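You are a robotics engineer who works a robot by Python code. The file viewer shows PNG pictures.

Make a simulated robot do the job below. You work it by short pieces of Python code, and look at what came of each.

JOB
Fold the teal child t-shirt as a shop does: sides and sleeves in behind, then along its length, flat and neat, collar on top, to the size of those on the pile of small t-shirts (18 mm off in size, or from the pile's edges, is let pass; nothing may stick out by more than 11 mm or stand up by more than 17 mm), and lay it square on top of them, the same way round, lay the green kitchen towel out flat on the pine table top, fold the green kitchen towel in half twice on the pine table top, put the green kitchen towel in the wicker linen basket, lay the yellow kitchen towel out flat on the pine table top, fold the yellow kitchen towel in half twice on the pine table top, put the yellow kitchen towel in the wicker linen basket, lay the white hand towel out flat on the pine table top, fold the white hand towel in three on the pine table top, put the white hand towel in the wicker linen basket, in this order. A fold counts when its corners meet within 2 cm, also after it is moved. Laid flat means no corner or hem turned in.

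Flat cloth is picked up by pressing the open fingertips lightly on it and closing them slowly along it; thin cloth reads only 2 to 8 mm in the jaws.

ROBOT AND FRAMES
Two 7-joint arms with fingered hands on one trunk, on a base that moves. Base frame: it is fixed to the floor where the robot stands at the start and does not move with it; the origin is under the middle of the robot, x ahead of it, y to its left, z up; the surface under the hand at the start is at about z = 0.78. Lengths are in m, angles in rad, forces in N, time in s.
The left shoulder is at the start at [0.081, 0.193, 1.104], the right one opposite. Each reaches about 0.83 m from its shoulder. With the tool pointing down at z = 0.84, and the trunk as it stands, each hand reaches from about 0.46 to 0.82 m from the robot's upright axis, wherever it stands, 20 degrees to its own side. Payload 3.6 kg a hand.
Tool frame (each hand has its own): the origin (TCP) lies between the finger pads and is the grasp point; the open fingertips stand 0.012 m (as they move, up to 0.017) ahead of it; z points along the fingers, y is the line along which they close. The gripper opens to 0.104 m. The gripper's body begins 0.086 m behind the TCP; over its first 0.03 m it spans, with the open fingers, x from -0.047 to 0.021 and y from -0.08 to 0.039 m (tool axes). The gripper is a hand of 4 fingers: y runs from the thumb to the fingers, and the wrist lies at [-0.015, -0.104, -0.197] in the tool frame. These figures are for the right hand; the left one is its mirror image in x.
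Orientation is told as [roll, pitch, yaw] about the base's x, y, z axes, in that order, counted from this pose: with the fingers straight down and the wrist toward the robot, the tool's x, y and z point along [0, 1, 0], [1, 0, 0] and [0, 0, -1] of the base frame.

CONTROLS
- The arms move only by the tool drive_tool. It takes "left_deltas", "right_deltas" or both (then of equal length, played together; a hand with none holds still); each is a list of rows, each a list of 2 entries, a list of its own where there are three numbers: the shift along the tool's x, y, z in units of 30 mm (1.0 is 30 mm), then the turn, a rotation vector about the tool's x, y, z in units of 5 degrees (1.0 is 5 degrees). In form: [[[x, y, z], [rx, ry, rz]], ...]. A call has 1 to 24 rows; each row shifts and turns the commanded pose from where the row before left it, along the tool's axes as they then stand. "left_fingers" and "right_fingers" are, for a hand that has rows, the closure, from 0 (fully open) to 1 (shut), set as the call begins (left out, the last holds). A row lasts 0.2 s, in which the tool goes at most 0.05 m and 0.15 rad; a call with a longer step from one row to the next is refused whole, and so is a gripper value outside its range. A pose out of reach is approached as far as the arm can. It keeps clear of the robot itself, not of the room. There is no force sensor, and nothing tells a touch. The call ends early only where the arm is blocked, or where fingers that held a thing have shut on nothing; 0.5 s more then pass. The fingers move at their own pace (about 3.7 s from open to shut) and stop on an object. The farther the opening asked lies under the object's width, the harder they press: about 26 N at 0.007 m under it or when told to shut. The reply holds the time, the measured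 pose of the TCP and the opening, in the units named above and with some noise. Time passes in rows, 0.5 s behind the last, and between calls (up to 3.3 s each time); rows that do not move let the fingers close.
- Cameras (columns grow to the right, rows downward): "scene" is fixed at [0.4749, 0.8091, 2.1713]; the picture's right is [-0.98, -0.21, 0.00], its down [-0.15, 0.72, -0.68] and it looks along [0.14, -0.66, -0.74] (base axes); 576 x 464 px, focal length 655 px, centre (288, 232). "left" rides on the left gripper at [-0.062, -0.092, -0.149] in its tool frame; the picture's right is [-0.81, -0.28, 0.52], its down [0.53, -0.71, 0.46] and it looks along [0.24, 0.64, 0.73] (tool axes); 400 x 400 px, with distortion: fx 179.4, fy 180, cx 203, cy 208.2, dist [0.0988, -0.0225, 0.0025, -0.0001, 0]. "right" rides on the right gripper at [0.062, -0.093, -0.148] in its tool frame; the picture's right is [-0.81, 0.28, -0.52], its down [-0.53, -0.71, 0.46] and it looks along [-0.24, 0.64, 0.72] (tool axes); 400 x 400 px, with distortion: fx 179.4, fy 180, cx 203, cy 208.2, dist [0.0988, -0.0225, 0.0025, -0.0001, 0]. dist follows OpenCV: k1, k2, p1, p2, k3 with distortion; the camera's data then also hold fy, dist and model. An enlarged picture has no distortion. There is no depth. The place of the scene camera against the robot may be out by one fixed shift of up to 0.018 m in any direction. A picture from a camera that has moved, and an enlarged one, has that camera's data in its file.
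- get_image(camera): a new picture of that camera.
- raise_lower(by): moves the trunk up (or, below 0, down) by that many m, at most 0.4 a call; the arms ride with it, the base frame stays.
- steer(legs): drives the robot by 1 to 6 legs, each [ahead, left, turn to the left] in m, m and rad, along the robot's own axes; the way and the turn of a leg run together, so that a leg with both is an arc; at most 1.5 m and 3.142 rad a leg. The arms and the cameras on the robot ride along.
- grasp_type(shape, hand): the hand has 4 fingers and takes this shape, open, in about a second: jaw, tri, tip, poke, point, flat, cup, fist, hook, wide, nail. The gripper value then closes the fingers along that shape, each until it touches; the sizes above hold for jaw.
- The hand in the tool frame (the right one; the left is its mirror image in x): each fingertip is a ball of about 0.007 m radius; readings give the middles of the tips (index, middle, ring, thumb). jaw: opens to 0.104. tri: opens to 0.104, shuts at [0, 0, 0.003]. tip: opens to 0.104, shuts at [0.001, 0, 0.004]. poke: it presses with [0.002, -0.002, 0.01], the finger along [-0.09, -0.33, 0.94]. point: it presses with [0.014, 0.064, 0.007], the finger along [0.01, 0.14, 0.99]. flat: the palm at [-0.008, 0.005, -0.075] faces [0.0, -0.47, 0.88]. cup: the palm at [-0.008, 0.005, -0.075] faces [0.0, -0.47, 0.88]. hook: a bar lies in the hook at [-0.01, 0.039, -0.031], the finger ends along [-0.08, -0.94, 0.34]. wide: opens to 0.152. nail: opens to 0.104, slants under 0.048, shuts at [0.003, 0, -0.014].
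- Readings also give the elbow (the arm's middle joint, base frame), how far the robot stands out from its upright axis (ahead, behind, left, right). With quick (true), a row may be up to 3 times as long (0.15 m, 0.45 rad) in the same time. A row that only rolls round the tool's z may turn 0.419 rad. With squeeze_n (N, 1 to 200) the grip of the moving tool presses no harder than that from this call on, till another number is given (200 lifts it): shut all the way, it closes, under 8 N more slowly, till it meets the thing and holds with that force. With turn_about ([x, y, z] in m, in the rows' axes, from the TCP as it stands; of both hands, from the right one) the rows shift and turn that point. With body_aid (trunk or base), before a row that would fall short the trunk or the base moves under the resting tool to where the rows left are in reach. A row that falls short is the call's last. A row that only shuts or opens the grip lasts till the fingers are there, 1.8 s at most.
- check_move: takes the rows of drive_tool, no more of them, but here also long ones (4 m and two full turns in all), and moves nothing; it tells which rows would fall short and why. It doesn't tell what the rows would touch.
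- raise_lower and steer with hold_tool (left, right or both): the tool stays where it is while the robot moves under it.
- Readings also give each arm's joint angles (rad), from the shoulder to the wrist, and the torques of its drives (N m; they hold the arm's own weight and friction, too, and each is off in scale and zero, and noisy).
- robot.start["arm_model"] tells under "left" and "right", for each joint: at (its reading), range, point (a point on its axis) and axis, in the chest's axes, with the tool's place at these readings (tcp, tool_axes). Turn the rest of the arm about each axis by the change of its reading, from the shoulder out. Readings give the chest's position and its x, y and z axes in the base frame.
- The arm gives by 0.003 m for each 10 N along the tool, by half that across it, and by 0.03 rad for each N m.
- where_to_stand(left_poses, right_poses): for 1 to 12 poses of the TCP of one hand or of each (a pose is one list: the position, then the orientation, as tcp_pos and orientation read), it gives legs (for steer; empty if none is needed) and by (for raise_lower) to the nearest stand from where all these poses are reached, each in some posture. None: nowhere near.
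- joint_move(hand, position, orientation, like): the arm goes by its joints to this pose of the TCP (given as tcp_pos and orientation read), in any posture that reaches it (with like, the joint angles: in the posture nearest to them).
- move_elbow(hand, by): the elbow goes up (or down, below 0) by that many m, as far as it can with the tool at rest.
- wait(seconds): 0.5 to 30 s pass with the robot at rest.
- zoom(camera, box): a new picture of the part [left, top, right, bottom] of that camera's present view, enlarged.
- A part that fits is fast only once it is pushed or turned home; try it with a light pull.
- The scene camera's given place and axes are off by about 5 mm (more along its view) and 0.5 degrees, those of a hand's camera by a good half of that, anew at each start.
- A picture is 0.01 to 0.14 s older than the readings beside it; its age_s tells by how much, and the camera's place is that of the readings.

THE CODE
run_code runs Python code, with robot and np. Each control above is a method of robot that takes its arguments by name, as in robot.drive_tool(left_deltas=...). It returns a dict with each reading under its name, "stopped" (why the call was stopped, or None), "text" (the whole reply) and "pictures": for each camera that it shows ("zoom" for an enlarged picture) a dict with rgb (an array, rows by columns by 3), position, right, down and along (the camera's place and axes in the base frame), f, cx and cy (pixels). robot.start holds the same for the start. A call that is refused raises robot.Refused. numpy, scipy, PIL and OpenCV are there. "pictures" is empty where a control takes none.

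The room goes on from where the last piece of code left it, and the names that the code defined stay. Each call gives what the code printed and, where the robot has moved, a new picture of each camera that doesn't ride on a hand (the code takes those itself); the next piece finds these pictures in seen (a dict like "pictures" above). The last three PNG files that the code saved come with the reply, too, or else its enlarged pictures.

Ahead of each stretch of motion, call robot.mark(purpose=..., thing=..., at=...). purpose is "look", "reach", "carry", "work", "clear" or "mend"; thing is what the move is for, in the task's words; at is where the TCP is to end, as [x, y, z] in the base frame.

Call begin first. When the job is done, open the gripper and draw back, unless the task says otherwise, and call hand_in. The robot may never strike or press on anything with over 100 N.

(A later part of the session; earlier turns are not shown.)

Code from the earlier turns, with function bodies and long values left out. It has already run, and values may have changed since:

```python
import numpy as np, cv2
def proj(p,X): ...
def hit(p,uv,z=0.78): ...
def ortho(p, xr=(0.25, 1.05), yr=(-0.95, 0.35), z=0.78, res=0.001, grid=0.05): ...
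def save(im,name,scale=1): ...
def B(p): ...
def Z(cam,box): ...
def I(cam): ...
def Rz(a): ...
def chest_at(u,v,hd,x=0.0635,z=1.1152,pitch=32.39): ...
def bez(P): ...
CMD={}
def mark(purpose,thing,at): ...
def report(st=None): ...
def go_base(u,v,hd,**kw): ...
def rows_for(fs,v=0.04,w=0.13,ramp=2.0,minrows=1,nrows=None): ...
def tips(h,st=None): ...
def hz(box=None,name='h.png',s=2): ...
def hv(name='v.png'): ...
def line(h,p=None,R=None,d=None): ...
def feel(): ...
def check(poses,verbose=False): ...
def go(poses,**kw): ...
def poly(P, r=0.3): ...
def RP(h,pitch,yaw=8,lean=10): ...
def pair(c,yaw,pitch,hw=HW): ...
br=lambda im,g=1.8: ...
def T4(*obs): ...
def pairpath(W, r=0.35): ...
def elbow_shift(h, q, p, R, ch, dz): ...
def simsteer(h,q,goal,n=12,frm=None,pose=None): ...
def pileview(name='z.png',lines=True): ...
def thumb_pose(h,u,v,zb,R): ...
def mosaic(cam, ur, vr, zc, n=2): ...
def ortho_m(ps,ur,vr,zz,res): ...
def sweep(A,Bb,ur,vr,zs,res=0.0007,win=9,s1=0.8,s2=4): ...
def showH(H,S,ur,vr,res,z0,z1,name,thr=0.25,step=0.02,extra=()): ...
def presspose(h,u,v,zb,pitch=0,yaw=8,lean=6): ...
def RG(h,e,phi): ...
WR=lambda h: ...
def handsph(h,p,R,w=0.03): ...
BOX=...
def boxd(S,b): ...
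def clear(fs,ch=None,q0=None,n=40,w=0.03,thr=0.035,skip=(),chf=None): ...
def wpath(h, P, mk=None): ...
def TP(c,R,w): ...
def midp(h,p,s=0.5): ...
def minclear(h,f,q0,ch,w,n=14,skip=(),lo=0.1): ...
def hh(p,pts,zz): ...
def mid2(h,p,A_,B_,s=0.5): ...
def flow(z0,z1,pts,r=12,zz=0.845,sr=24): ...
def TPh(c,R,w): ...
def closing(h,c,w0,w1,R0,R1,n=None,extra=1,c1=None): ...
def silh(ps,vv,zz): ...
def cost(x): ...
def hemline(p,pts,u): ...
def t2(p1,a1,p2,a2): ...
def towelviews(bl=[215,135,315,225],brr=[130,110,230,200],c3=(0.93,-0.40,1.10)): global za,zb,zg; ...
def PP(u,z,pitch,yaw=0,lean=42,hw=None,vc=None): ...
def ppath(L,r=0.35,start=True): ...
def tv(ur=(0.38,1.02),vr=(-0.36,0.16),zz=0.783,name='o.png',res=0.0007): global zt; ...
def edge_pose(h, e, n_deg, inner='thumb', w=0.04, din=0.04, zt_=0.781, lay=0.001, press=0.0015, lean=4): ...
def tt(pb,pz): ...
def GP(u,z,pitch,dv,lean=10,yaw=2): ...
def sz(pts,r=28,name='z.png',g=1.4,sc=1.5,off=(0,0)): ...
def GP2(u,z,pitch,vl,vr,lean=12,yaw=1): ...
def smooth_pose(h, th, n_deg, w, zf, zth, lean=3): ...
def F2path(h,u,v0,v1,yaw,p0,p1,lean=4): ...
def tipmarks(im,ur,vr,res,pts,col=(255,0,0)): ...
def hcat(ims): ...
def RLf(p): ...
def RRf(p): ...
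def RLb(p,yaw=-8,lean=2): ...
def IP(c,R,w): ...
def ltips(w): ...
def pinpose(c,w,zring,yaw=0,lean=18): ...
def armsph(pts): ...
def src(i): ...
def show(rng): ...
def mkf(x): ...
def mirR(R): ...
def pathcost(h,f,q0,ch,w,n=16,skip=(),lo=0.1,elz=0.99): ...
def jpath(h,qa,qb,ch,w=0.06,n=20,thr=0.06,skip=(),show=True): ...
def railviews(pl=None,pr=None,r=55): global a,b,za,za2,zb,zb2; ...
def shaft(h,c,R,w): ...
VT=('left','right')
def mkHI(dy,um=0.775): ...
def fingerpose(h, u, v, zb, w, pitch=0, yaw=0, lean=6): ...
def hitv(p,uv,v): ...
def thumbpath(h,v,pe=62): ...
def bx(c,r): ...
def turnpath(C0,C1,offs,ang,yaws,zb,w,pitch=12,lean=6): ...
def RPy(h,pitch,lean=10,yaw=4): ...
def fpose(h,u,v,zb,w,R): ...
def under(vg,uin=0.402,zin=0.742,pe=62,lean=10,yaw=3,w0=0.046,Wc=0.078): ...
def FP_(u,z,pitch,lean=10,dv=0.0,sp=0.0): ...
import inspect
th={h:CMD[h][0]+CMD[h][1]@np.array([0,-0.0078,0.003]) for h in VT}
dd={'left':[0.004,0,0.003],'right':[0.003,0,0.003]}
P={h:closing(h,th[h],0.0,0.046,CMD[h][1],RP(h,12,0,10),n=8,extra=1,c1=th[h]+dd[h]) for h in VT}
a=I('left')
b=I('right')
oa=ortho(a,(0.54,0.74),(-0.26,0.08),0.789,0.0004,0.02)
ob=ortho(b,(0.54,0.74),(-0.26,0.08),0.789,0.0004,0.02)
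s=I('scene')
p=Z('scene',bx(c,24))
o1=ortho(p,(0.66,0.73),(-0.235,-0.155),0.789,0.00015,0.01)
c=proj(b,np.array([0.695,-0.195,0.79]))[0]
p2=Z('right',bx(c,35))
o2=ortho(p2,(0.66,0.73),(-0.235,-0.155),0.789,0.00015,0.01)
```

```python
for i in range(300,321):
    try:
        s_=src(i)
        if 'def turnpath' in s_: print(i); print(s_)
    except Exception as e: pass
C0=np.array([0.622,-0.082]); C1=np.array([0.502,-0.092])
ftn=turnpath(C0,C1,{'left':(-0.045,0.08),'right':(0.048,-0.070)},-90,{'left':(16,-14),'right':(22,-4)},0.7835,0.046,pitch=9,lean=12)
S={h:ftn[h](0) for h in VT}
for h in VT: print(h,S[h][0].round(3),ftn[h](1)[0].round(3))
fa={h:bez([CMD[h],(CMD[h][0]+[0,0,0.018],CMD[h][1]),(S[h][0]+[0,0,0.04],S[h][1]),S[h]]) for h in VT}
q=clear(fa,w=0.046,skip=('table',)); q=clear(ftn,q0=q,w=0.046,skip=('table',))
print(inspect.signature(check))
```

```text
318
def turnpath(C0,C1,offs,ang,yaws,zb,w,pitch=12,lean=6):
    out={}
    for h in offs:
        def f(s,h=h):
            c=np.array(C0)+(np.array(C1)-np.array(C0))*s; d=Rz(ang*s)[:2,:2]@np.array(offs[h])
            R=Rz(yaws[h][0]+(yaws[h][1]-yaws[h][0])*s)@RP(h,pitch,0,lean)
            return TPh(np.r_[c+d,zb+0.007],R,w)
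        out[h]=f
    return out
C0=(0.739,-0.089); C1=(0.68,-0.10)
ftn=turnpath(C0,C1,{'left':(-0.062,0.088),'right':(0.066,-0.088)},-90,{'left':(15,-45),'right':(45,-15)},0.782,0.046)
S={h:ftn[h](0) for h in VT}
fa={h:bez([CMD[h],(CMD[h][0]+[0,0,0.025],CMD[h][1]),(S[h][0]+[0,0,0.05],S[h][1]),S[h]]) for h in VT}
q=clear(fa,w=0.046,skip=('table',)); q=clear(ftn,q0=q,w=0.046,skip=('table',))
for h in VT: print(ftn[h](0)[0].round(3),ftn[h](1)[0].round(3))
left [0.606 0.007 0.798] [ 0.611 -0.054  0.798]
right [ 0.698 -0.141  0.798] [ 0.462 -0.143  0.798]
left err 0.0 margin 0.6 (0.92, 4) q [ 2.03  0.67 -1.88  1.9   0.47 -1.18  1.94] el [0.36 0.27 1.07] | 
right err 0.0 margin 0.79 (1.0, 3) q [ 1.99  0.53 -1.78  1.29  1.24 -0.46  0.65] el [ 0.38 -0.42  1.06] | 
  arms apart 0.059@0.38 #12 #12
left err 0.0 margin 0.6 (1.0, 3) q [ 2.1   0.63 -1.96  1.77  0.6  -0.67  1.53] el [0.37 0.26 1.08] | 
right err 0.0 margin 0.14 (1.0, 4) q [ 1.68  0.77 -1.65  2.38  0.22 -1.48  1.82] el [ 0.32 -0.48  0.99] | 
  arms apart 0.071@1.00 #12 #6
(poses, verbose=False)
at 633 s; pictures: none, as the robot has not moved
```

```python
Pa=rows_for(fa,v=0.02); print(len(Pa['left']))
mark('reach','yellow kitchen towel',(0.652,-0.067,0.798))
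st=go(Pa,quiet=True); feel()
P=rows_for(ftn,v=0.014); print(len(P['left']))
print(check(P))
tv((0.50,0.76),(-0.26,0.08),0.79,res=0.0004); hv()
```

```text
8
l tips [[-6.6, 30.0, 4.1], [11.8, 29.9, 4.1], [28.5, 30.9, 0.1], [0.5, -29.8, 2.8]] tq [13.66, 0.19, 5.11, 0.5, -0.11, 0.03, -0.01] tipz [0.7946 0.7908 0.7913 0.785 ]
r tips [[5.7, 29.8, 4.6], [-10.8, 30.8, 3.9], [-27.6, 28.7, 0.3], [0.0, -30.7, 3.6]] tq [13.48, -0.51, 4.65, 1.37, 0.04, 0.45, 0.07] tipz [0.7937 0.7912 0.7909 0.7838]
20
True
at 635 s; pictures: scene, o.png, v.png
```

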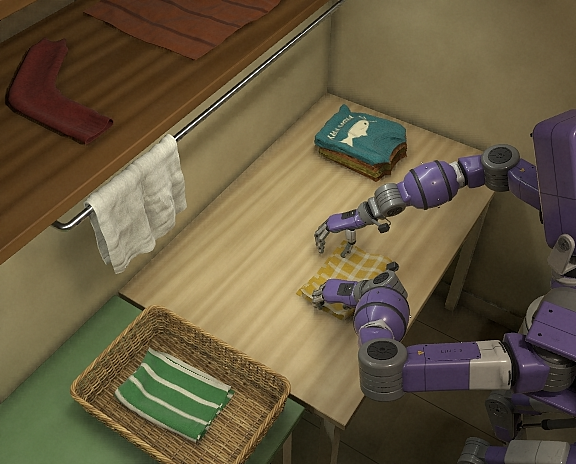

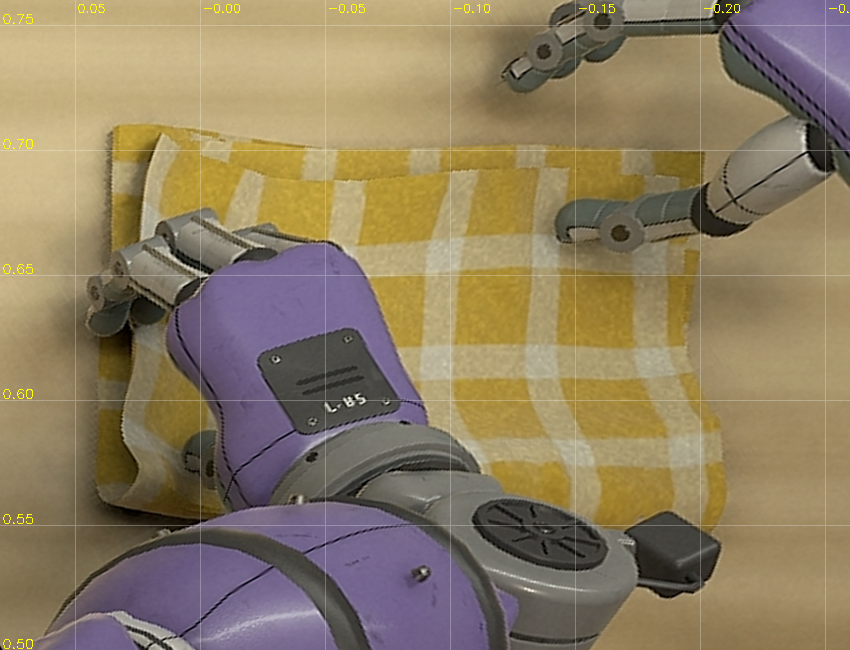

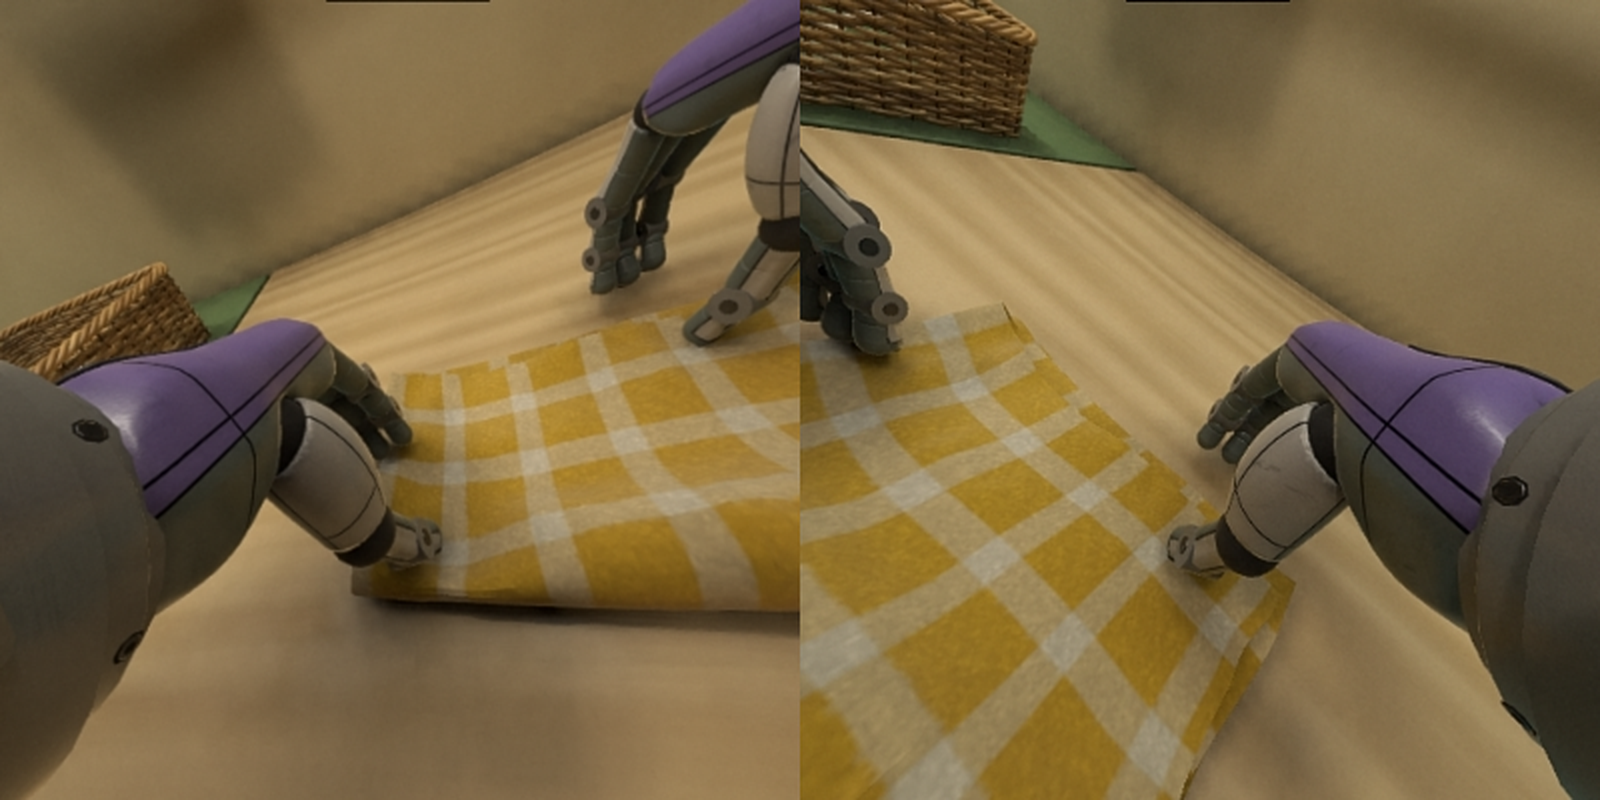

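```python
def turnpath2(C0,C1,offs,ang,yaws,zb,w,pitch,lean=12,zb0=None,p0=9):
    out={}
    for h in offs:
        def f(s,h=h):
            k=min(1,s/0.06); k2=min(1,s/0.15)
            c=np.array(C0)+(np.array(C1)-np.array(C0))*s; d=Rz(ang*s)[:2,:2]@np.array(offs[h])
            R=Rz(yaws[h][0]+(yaws[h][1]-yaws[h][0])*s)@RP(h,p0+(pitch[h]-p0)*k2,0,lean)
            z=zb[h] if zb0 is None else zb0+(zb[h]-zb0)*min(1,s/0.01)
            return TPh(np.r_[c+d,z+0.007],R,w)
        out[h]=f
    return out
ftn=turnpath2(C0,C1,{'left':(-0.045,0.08),'right':(0.048,-0.070)},-90,{'left':(16,-14),'right':(22,-4)},{'left':0.7832,'right':0.7822},0.046,{'left':17,'right':13},zb0=0.7835)
q=clear(ftn,w=0.046,skip=('table',))
P=rows_for(ftn,v=0.014); n=len(P['left']); print(n,check(P))
mark('work','yellow kitchen towel',(0.535,-0.098,0.798))
k=9
st=go({h:P[h][:k] for h in P}); feel()
tv((0.40,0.76),(-0.28,0.10),0.79,res=0.0005); hv()
```

```text
left err 0.0 margin 0.56 (0.15, 4) q [ 2.07  0.66 -1.98  1.84  0.27 -0.7   1.76] el [0.36 0.27 1.08] | 
right err 0.0 margin 0.12 (1.0, 4) q [ 1.57  0.76 -1.6   2.39  0.09 -1.52  1.77] el [ 0.31 -0.48  0.97] | 
  arms apart 0.068@1.00 #12 #6
20 True
l [0.6131 0.0063 0.8036] d [-0.7 -0.2  1.6] ang 0.1 w 0.0468 q [ 2.03  0.74 -1.95  1.92  0.25 -0.97  1.9 ] el [0.34 0.29 1.07]
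r [ 0.5933 -0.1656  0.8013] d [-0.2  0.5  2.3] ang 0.3 w 0.0468 q [ 1.76  0.82 -1.57  1.92  0.44 -0.82  1.37] el [ 0.32 -0.49  1.02]
base [ 0.018 -0.092] 0.2 chest [ 0.081 -0.091  1.117] t 637.2
l tips [[-6.6, 30.0, 4.1], [11.8, 29.9, 4.1], [28.5, 30.9, 0.1], [1.1, -30.8, 2.9]] tq [13.11, 0.32, 4.55, 0.29, -0.03, -0.03, -0.04] tipz [0.8028 0.7992 0.7999 0.7847]
r tips [[5.7, 29.8, 4.6], [-10.8, 30.8, 3.9], [-27.6, 28.7, 0.3], [-0.1, -32.4, 2.9]] tq [9.48, 2.21, 4.34, 3.0, -0.21, 0.04, 0.04] tipz [0.7978 0.7955 0.7951 0.7841]
at 637 s; pictures: scene, o.png, v.png
```

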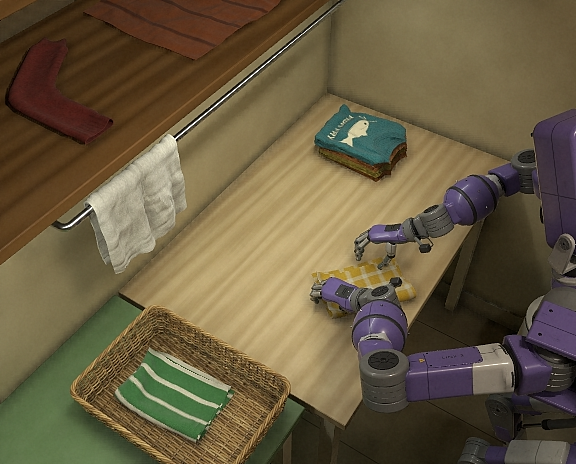

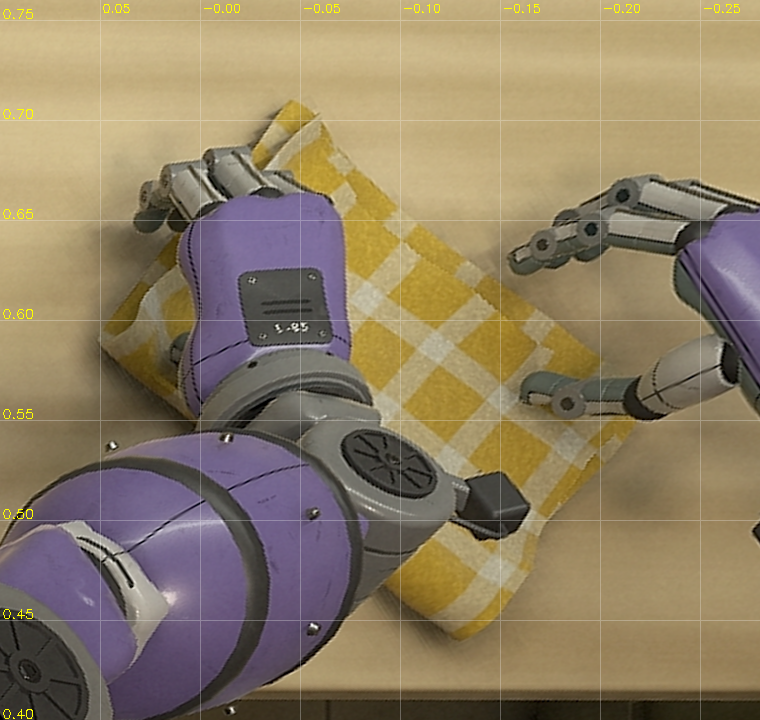

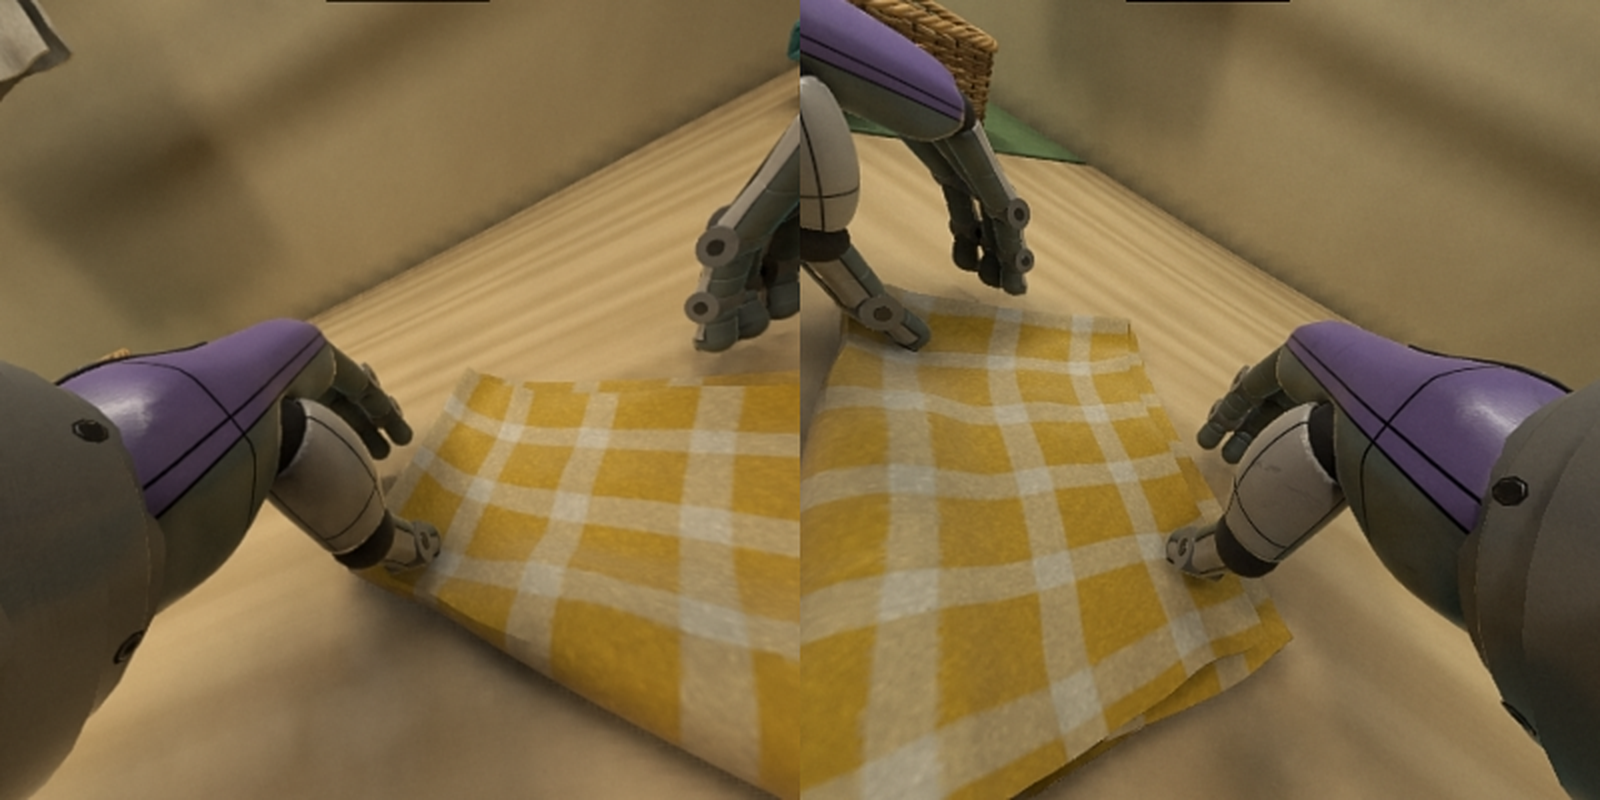

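```python
b=I('right'); s=I('scene')
cc=np.array([0.555,-0.205,0.787])
p=Z('scene',bx(proj(s,cc)[0],24)); o1=ortho(p,(0.51,0.60),(-0.245,-0.155),0.788,0.00015,0.01)
p2=Z('right',bx(proj(b,cc)[0],45)); o2=ortho(p2,(0.51,0.60),(-0.245,-0.155),0.788,0.00015,0.01)
save(br(np.hstack([o1,o2]),1.3),'z1.png',1.3)
save(br(p2['rgb'],1.3),'z2.png',2)
```

```text
at 637 s; pictures: z1.png, z2.png
```

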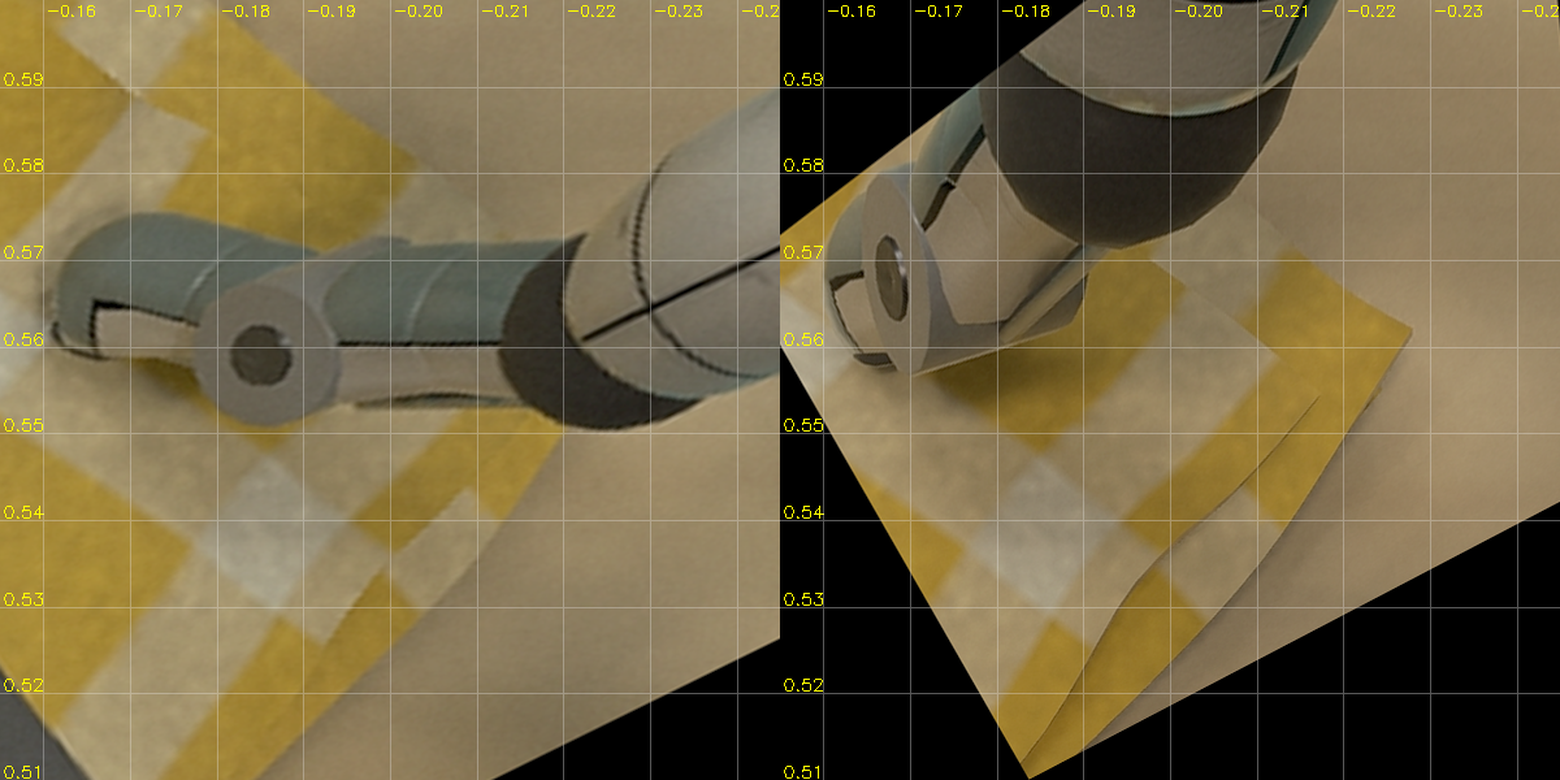

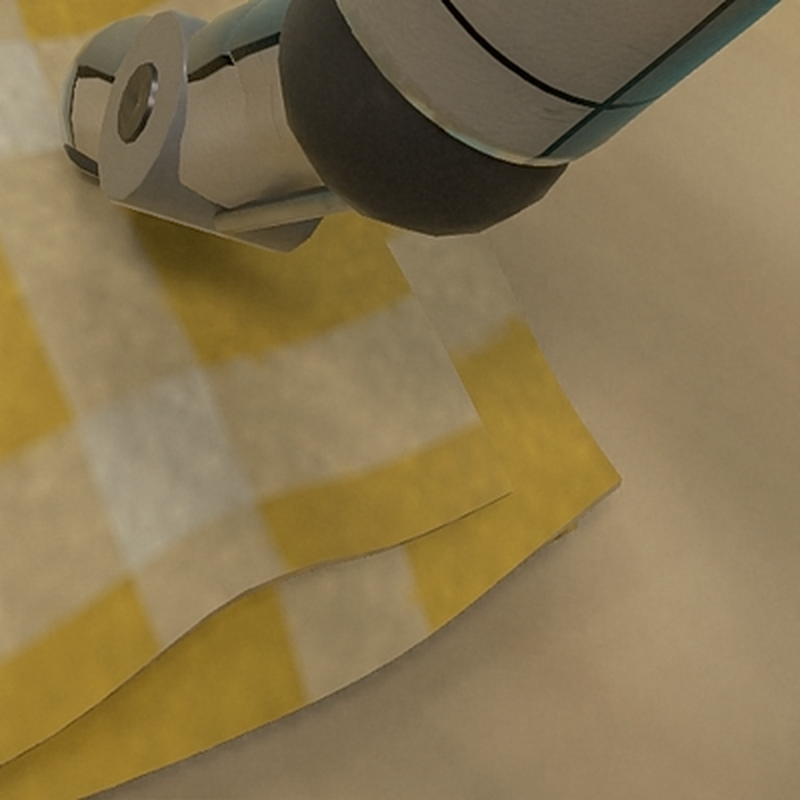

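```python
st=go({h:P[h][k:] for h in P}); feel()
tv((0.34,0.68),(-0.24,0.06),0.79,res=0.0005); hv()
```

```text
l [ 0.6097 -0.0522  0.8036] d [-0.2  1.1  1.6] ang 0.4 w 0.0468 q [ 2.07  0.66 -1.99  1.84  0.28 -0.7   1.76] el [0.36 0.27 1.08]
r [ 0.461  -0.1426  0.8005] d [-0.2  0.1  1.5] ang 0.1 w 0.0468 q [ 1.56  0.76 -1.59  2.39  0.09 -1.52  1.77] el [ 0.31 -0.48  0.97]
base [ 0.018 -0.092] 0.2 chest [ 0.081 -0.091  1.117] t 639.9
l tips [[-6.6, 30.0, 4.1], [11.8, 29.9, 4.1], [28.5, 30.9, 0.1], [0.3, -31.0, 2.4]] tq [13.81, -0.85, 5.16, 1.24, 0.02, 0.14, 0.07] tipz [0.8026 0.799  0.7997 0.7854]
r tips [[5.7, 29.8, 4.6], [-10.8, 30.8, 3.9], [-27.6, 28.7, 0.3], [0.2, -31.5, 3.8]] tq [7.07, 0.94, 3.0, 4.2, 0.04, 0.06, 0.01] tipz [0.797  0.7945 0.794  0.7828]
at 640 s; pictures: scene, o.png, v.png
```

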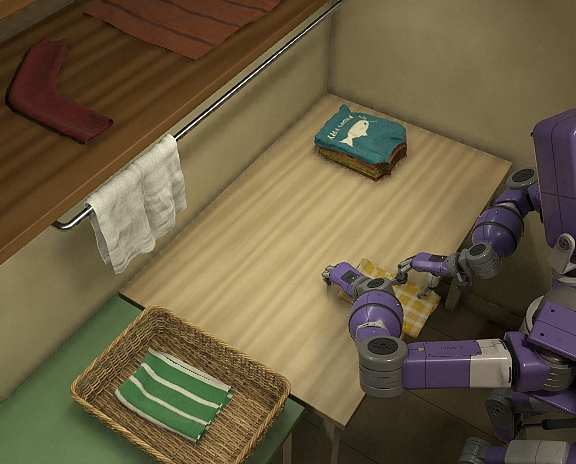

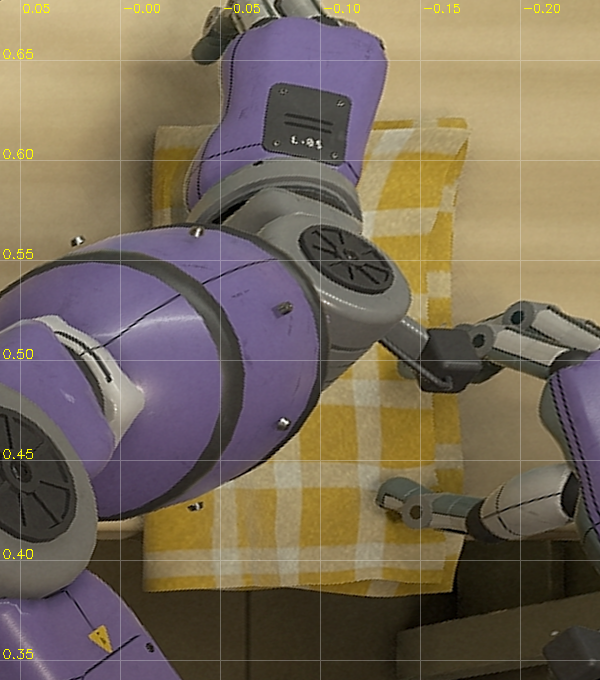

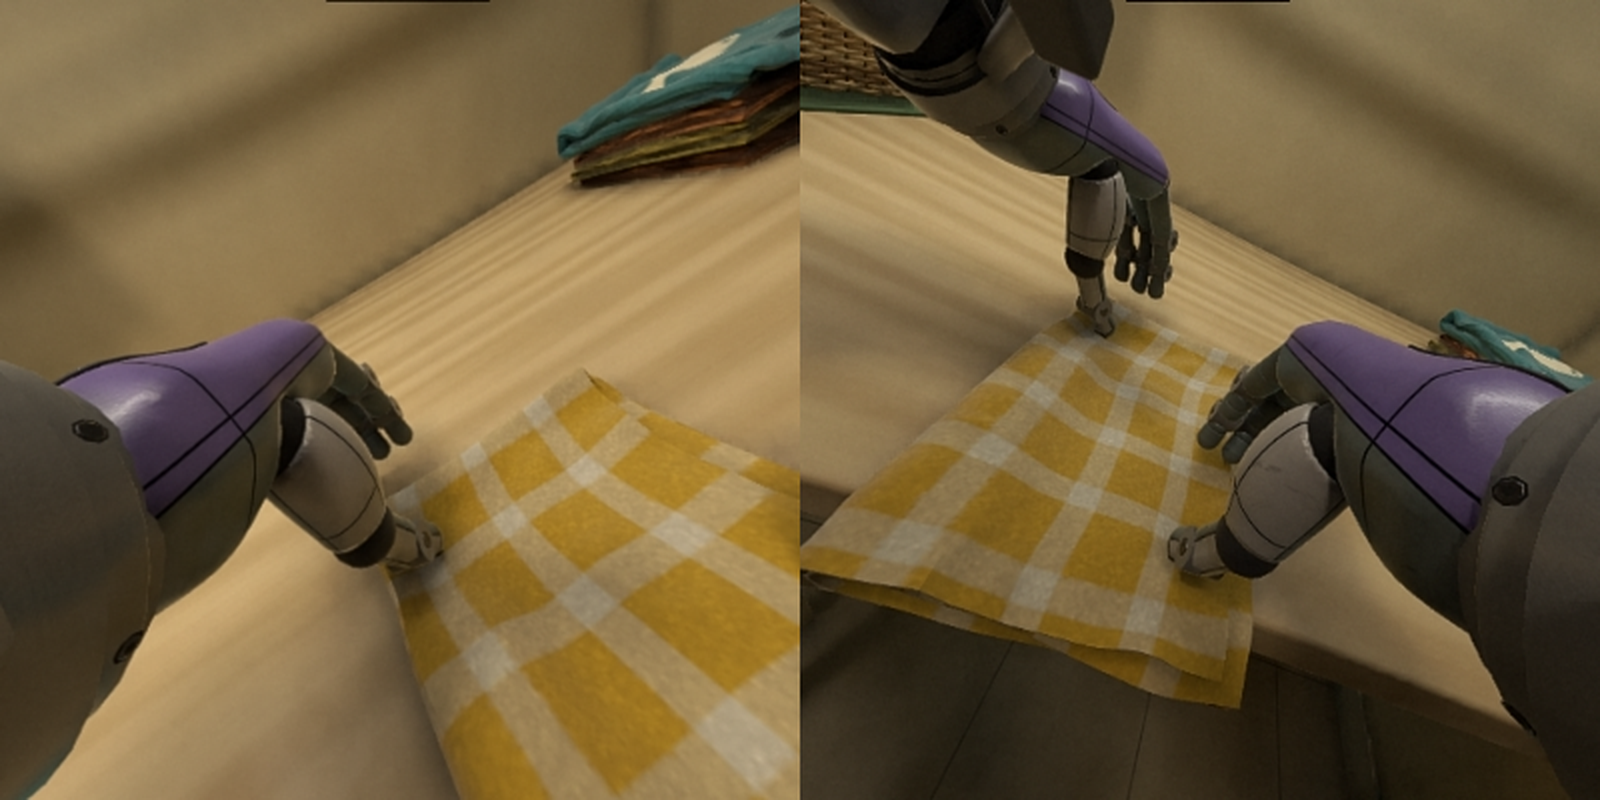

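```python
for p_ in (0,62):
    print(RP('right',p_,0,0).round(2).T.tolist(), RP('right',p_,0,18).round(2).T.tolist())
def CP(u,z,pitch,vc,lean=18,hw=0.05): return {h:(np.array([u,vc+s_*hw,z]),RP(h,pitch,0,lean)) for h,s_ in(('left',1),('right',-1))}
print(BOX.keys())
LAY=[CP(0.885,1.06,34,0.435),CP(0.882,1.01,34,0.435),CP(0.775,0.903,32,0.435),CP(0.705,0.828,20,0.435)]
for ub,vb,hd in [(0.11,0.215,0),(0.14,0.24,15),(0.16,0.26,20),(0.16,0.30,15),(0.15,0.435,0),(0.20,0.435,0)]:
    print(ub,vb,hd)
    fs={h:poly([L[h] for L in LAY],0.35) for h in VT}
    try: clear(fs,ch=chest_at(ub,vb,hd),w=0.0,thr=0.04,skip=('green',))
    except Exception as e: print(e)
```

```text
[[0.0, 1.0, 0.0], [1.0, 0.0, 0.0], [0.0, 0.0, -1.0]] [[0.0, 0.95, 0.31], [1.0, 0.0, 0.0], [0.0, 0.31, -0.95]]
[[0.0, 1.0, 0.0], [0.47, 0.0, 0.88], [0.88, 0.0, -0.47]] [[-0.27, 0.95, 0.15], [0.47, 0.0, 0.88], [0.84, 0.31, -0.45]]
dict_keys(['table', 'pile', 'wallR', 'wallB', 'shelf', 'rail', 'white', 'bskR', 'bskL', 'bskN', 'bskF'])
0.11 0.215 0
left err 0.0 margin 0.02 (0.0, 3) q [ 2.    1.24 -1.86  1.84  0.33 -0.34  1.57] el [0.31 0.69 1.08] | bskL 0.029@1.00#10, bskN 0.029@1.00#11
right err 0.0 margin 0.21 (0.0, 2) q [ 1.68  0.07 -1.47  1.51  0.13 -1.2   1.65] el [0.47 0.03 0.97] | white 0.016@0.00#5, bskR 0.005@1.00#10, bskN 0.029@1.00#11
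  arms apart 0.018@0.35 #12 #12
0.14 0.24 15
left err 0.0 margin 0.15 (0.0, 3) q [ 1.92  0.88 -1.74  1.81  0.42 -0.45  1.45] el [0.32 0.72 1.05] | bskL 0.029@1.00#10, bskN 0.029@1.00#11
right err 0.0 margin 0.58 (1.0, 4) q [ 1.63  0.5  -1.45  1.93  0.09 -1.42  1.78] el [0.54 0.02 0.97] | white 0.016@0.00#5, bskR 0.005@1.00#10, bskN 0.029@1.00#11
  arms apart 0.018@0.35 #12 #12
0.16 0.26 20
left err 0.0 margin 0.3 (0.0, 3) q [ 1.94  0.76 -1.77  1.84  0.36 -0.51  1.52] el [0.33 0.73 1.05] | bskL 0.029@1.00#10, bskN 0.029@1.00#11
right err 0.0 margin 0.4 (1.0, 4) q [ 1.59  0.67 -1.46  2.11  0.06 -1.49  1.85] el [0.57 0.02 0.97] | white 0.016@0.00#5, bskR 0.005@1.00#10, bskN 0.029@1.00#11
  arms apart 0.018@0.35 #12 #12
0.16 0.3 15
left err 0.0 margin 0.46 (0.0, 1) q [ 1.96  0.8  -1.82  1.94  0.24 -0.63  1.69] el [0.36 0.76 1.06] | bskL 0.029@1.00#10, bskN 0.029@1.00#11
right err 0.0 margin 0.38 (1.0, 4) q [ 1.59  0.7  -1.45  2.14  0.06 -1.42  1.8 ] el [0.55 0.02 0.97] | white 0.016@0.00#5, bskR 0.005@1.00#10, bskN 0.029@1.00#11
  arms apart 0.018@0.35 #12 #12
0.15 0.435 0
left err 0.0 margin 0.42 (1.0, 4) q [ 2.01  0.76 -1.92  2.1   0.13 -1.02  1.99] el [0.47 0.82 1.06] | bskL 0.029@1.00#10, bskN 0.029@1.00#11
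right err 0.0 margin 0.42 (1.0, 4) q [ 1.58  0.79 -1.41  2.1   0.15 -1.07  1.6 ] el [0.44 0.04 0.98] | white 0.016@0.00#5, bskR 0.005@1.00#10, bskN 0.029@1.00#11
  arms apart 0.018@0.35 #12 #12
0.2 0.435 0
left err 0.0 margin 0.24 (1.0, 4) q [ 2.    0.79 -1.96  2.27  0.06 -1.16  2.04] el [0.51 0.83 1.06] | bskL 0.029@1.00#10, bskN 0.029@1.00#11
right err 0.0 margin 0.24 (1.0, 4) q [ 1.54  0.84 -1.45  2.27  0.07 -1.19  1.67] el [0.47 0.03 0.98] | white 0.016@0.00#5, bskR 0.005@1.00#10, bskN 0.029@1.00#11
  arms apart 0.018@0.35 #12 #12
at 640 s; pictures: none, as the robot has not moved
```

```python
LEAN={'left':22,'right':14}
fs={h:line(h,d=[-0.0065,0,0]) for h in VT}
st=go(rows_for(fs,v=0.008),quiet=True)
vg={'left':-0.040,'right':-0.141}
UP={'left':TPh(np.array([0.455,-0.025,0.825]),RP('left',22,0,22),0.046),'right':TPh(np.array([0.44,-0.15,0.82]),RP('right',16,0,15),0.046)}
fs={'left':bez([CMD['left'],(CMD['left'][0]+[0,0,0.05],CMD['left'][1]),(UP['left'][0]+[0.04,0.02,0.02],UP['left'][1]),UP['left']]),
    'right':bez([CMD['right'],(CMD['right'][0]+[0,0,0.025],CMD['right'][1]),UP['right']])}
q=clear(fs,w=0.046,skip=('table',))
P=rows_for(fs,v=0.028); print(len(P['left']),check(P))
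```

```text
left err 0.0 margin 0.09 (1.0, 4) q [ 1.9   0.94 -1.94  2.42 -0.1  -1.15  2.04] el [0.29 0.34 1.05] | 
right err 0.0 margin 0.06 (0.82, 4) q [ 1.6   0.88 -1.56  2.45  0.11 -1.36  1.73] el [ 0.29 -0.5   1.  ] | 
  arms apart 0.047@1.00 #12 #12
8 True
at 641 s; pictures: scene
```

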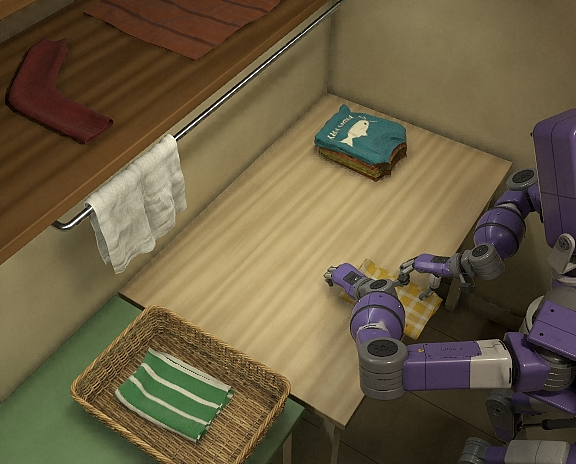

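```python
UP={'left':TPh(np.array([0.485,-0.025,0.828]),RP('left',22,0,22),0.046),'right':TPh(np.array([0.46,-0.15,0.825]),RP('right',16,0,15),0.046)}
fs={'left':bez([CMD['left'],(CMD['left'][0]+[0,0,0.05],CMD['left'][1]),(UP['left'][0]+[0.03,0.01,0.015],UP['left'][1]),UP['left']]),
    'right':bez([CMD['right'],(CMD['right'][0]+[0,0,0.03],CMD['right'][1]),UP['right']])}
q=clear(fs,w=0.046,skip=('table',))
mark('reach','yellow kitchen towel',(0.405,-0.09,0.786))
st=go(rows_for(fs,v=0.028),quiet=True)
st=go_base(-0.115,-0.092,0); print(st.get('stopped')); report()
tv((0.34,0.68),(-0.24,0.06),0.79,res=0.0005); hv()
```

```text
left err 0.0 margin 0.18 (1.0, 4) q [ 1.93  0.92 -1.91  2.33 -0.04 -1.07  2.03] el [0.3  0.34 1.06] | 
right err 0.0 margin 0.08 (0.48, 4) q [ 1.63  0.87 -1.53  2.39  0.16 -1.32  1.7 ] el [ 0.3 -0.5  1. ] | 
  arms apart 0.047@0.90 #12 #12
l [ 0.3794 -0.0259  0.8422] d [0. 0. 0.] ang 0.0 w 0.0468 q [ 1.94  0.92 -1.92  2.34 -0.04 -1.08  2.03] el [0.17 0.33 1.06]
r [ 0.3552 -0.1527  0.8364] d [0. 0. 0.] ang 0.0 w 0.0464 q [ 1.65  0.87 -1.55  2.4   0.16 -1.32  1.71] el [ 0.16 -0.5   1.  ]
base [-0.116 -0.091] 0.2 chest [-0.051 -0.092  1.116] t 644.7
None
l [ 0.3794 -0.0259  0.8422] d [0. 0. 0.] ang 0.0 w 0.0468 q [ 1.94  0.92 -1.92  2.34 -0.04 -1.08  2.03] el [0.17 0.33 1.06]
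r [ 0.3552 -0.1527  0.8364] d [0. 0. 0.] ang 0.0 w 0.0464 q [ 1.65  0.87 -1.55  2.4   0.16 -1.32  1.71] el [ 0.16 -0.5   1.  ]
base [-0.116 -0.091] 0.2 chest [-0.051 -0.092  1.116] t 644.7
at 645 s; pictures: scene, o.png, v.png
```

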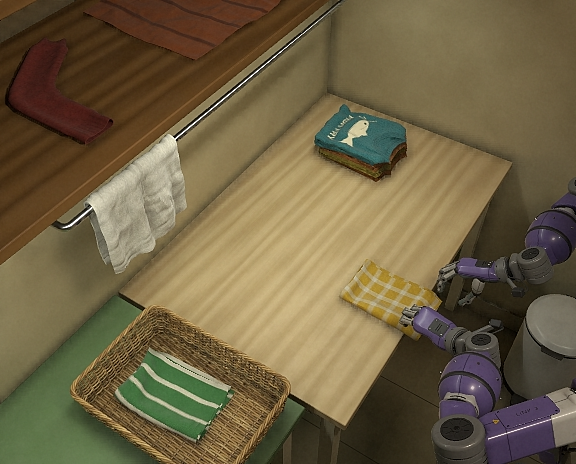

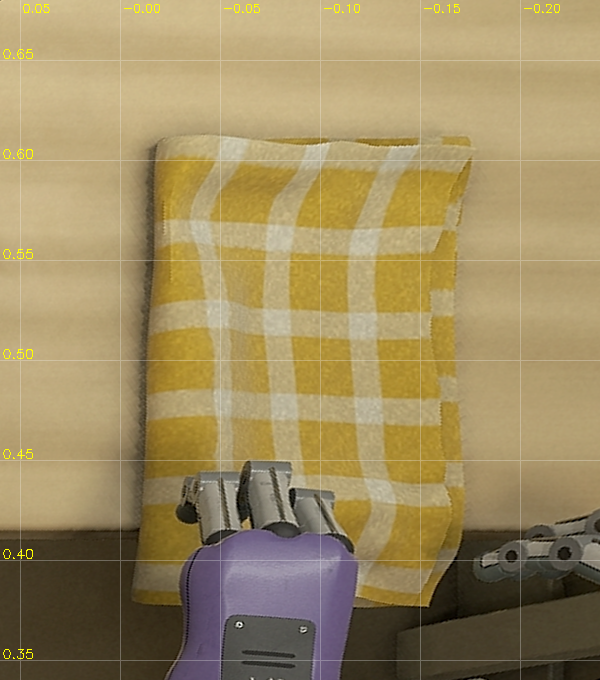

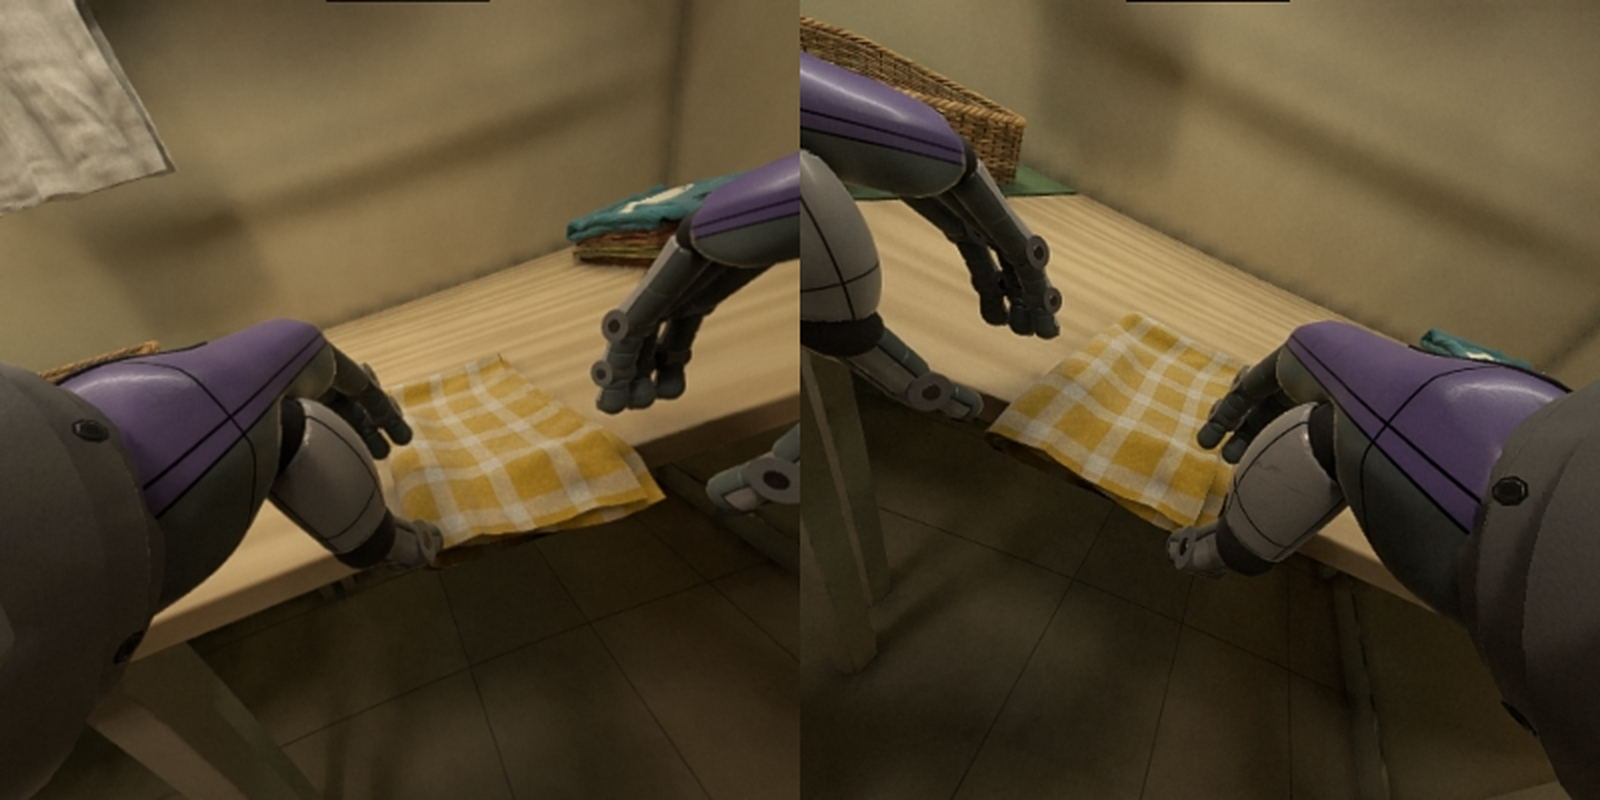

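```python
Wc=0.078
vg={'left':-0.038,'right':-0.140}
def under2(vg,lean,uin=0.402,zin=0.738,pe=62,w0=0.046,umid=0.352):
    ft={}
    for h in vg:
        c0=CMD[h][0]+CMD[h][1]@np.array([0,-w0/2-0.0078,0.003]); v=vg[h]
        g=poly([(c0,CMD[h][1]),(np.array([umid-0.004,v,0.785]),RP(h,36,0,lean[h])),(np.array([umid,v,zin]),RP(h,54,0,lean[h])),(np.array([uin,v,zin]),RP(h,pe,0,lean[h]))],0.45)
        ft[h]=(lambda s,g=g:TPh(*g(s),min(Wc,w0+s*0.08)))
    return ft
for LE in ({'left':22,'right':14},{'left':20,'right':17}):
    ft=under2(vg,LE)
    q=clear(ft,w=Wc,thr=0.03)
    P=rows_for(ft,v=0.02,w=0.125); print(len(P['left']),check(P))
for s in np.linspace(0,1,11):
    p,R=ft['right'](s); ww=min(Wc,0.046+s*0.08); print((p+R@[0,-ww/2-0.008,0.003])[[0,2]].round(3),(p+R@[-0.027,ww/2+0.007,0.0])[[0,2]].round(3),end=' | ')
```

```text
left err 0.0 margin 0.18 (0.0, 4) q [ 1.53  0.67 -2.01  1.79 -1.16 -1.35  2.42] el [0.17 0.28 0.95] | table 0.009@1.00#3
right err 0.0 margin 0.11 (0.0, 4) q [ 1.34  0.66 -1.75  1.82 -1.15 -1.32  2.17] el [ 0.15 -0.45  0.91] | table 0.009@1.00#3
  arms apart 0.021@0.65 #12 #12
10 True
left err 0.0 margin 0.18 (0.0, 4) q [ 1.55  0.66 -2.02  1.8  -1.12 -1.38  2.38] el [0.18 0.27 0.95] | table 0.009@1.00#3
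right err 0.0 margin 0.11 (0.0, 4) q [ 1.31  0.68 -1.72  1.81 -1.2  -1.25  2.22] el [ 0.14 -0.46  0.91] | table 0.009@1.00#3
  arms apart 0.024@0.90 #12 #12
10 True
[0.326 0.825] [0.386 0.838] | [0.332 0.814] [0.398 0.835] | [0.338 0.803] [0.409 0.834] | [0.346 0.784] [0.418 0.83 ] | [0.35  0.764] [0.42  0.825] | [0.35  0.761] [0.419 0.824] | [0.35  0.759] [0.418 0.822] | [0.357 0.743] [0.417 0.814] | [0.374 0.738] [0.428 0.814] | [0.388 0.738] [0.439 0.816] | [0.402 0.738] [0.45  0.818] |
at 645 s; pictures: scene
```

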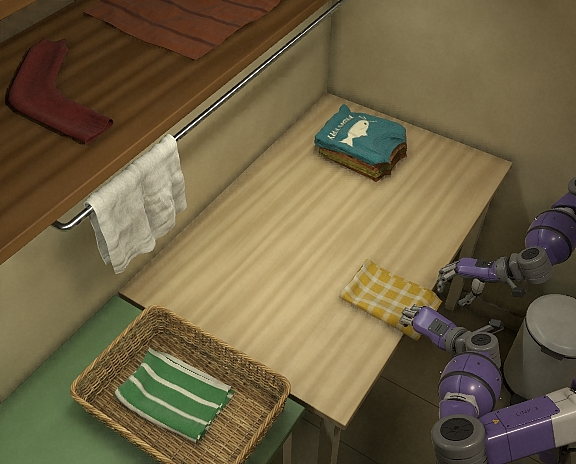

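```python
LE={'left':21,'right':15}
ft=under2(vg,LE)
P=rows_for(ft,v=0.02,w=0.125)
st=go(P,lw=Wc,rw=Wc)
for h in VT: print(tips(h).round(4))
hz([120,160,280,320])
```

```text
l [ 0.4211 -0.0365  0.7802] d [-0.4  0.4 -0.4] ang 0.3 w 0.0784 q [ 1.53  0.67 -2.    1.8  -1.15 -1.35  2.4 ] el [0.17 0.28 0.95]
r [ 0.4212 -0.1401  0.7801] d [-0.2  0.7 -0.6] ang 0.3 w 0.0796 q [ 1.32  0.67 -1.72  1.82 -1.18 -1.28  2.18] el [ 0.14 -0.45  0.91]
base [-0.117 -0.091] 0.2 chest [-0.051 -0.091  1.115] t 647.0
[[ 0.4435 -0.0435  0.8201]
 [ 0.4494 -0.0271  0.8174]
 [ 0.4513 -0.0106  0.8161]
 [ 0.4017 -0.0381  0.7377]]
[[ 0.4446 -0.1327  0.8184]
 [ 0.449  -0.15    0.8178]
 [ 0.4488 -0.1669  0.8168]
 [ 0.4026 -0.1397  0.7379]]
at 647 s; pictures: scene, h.png
```

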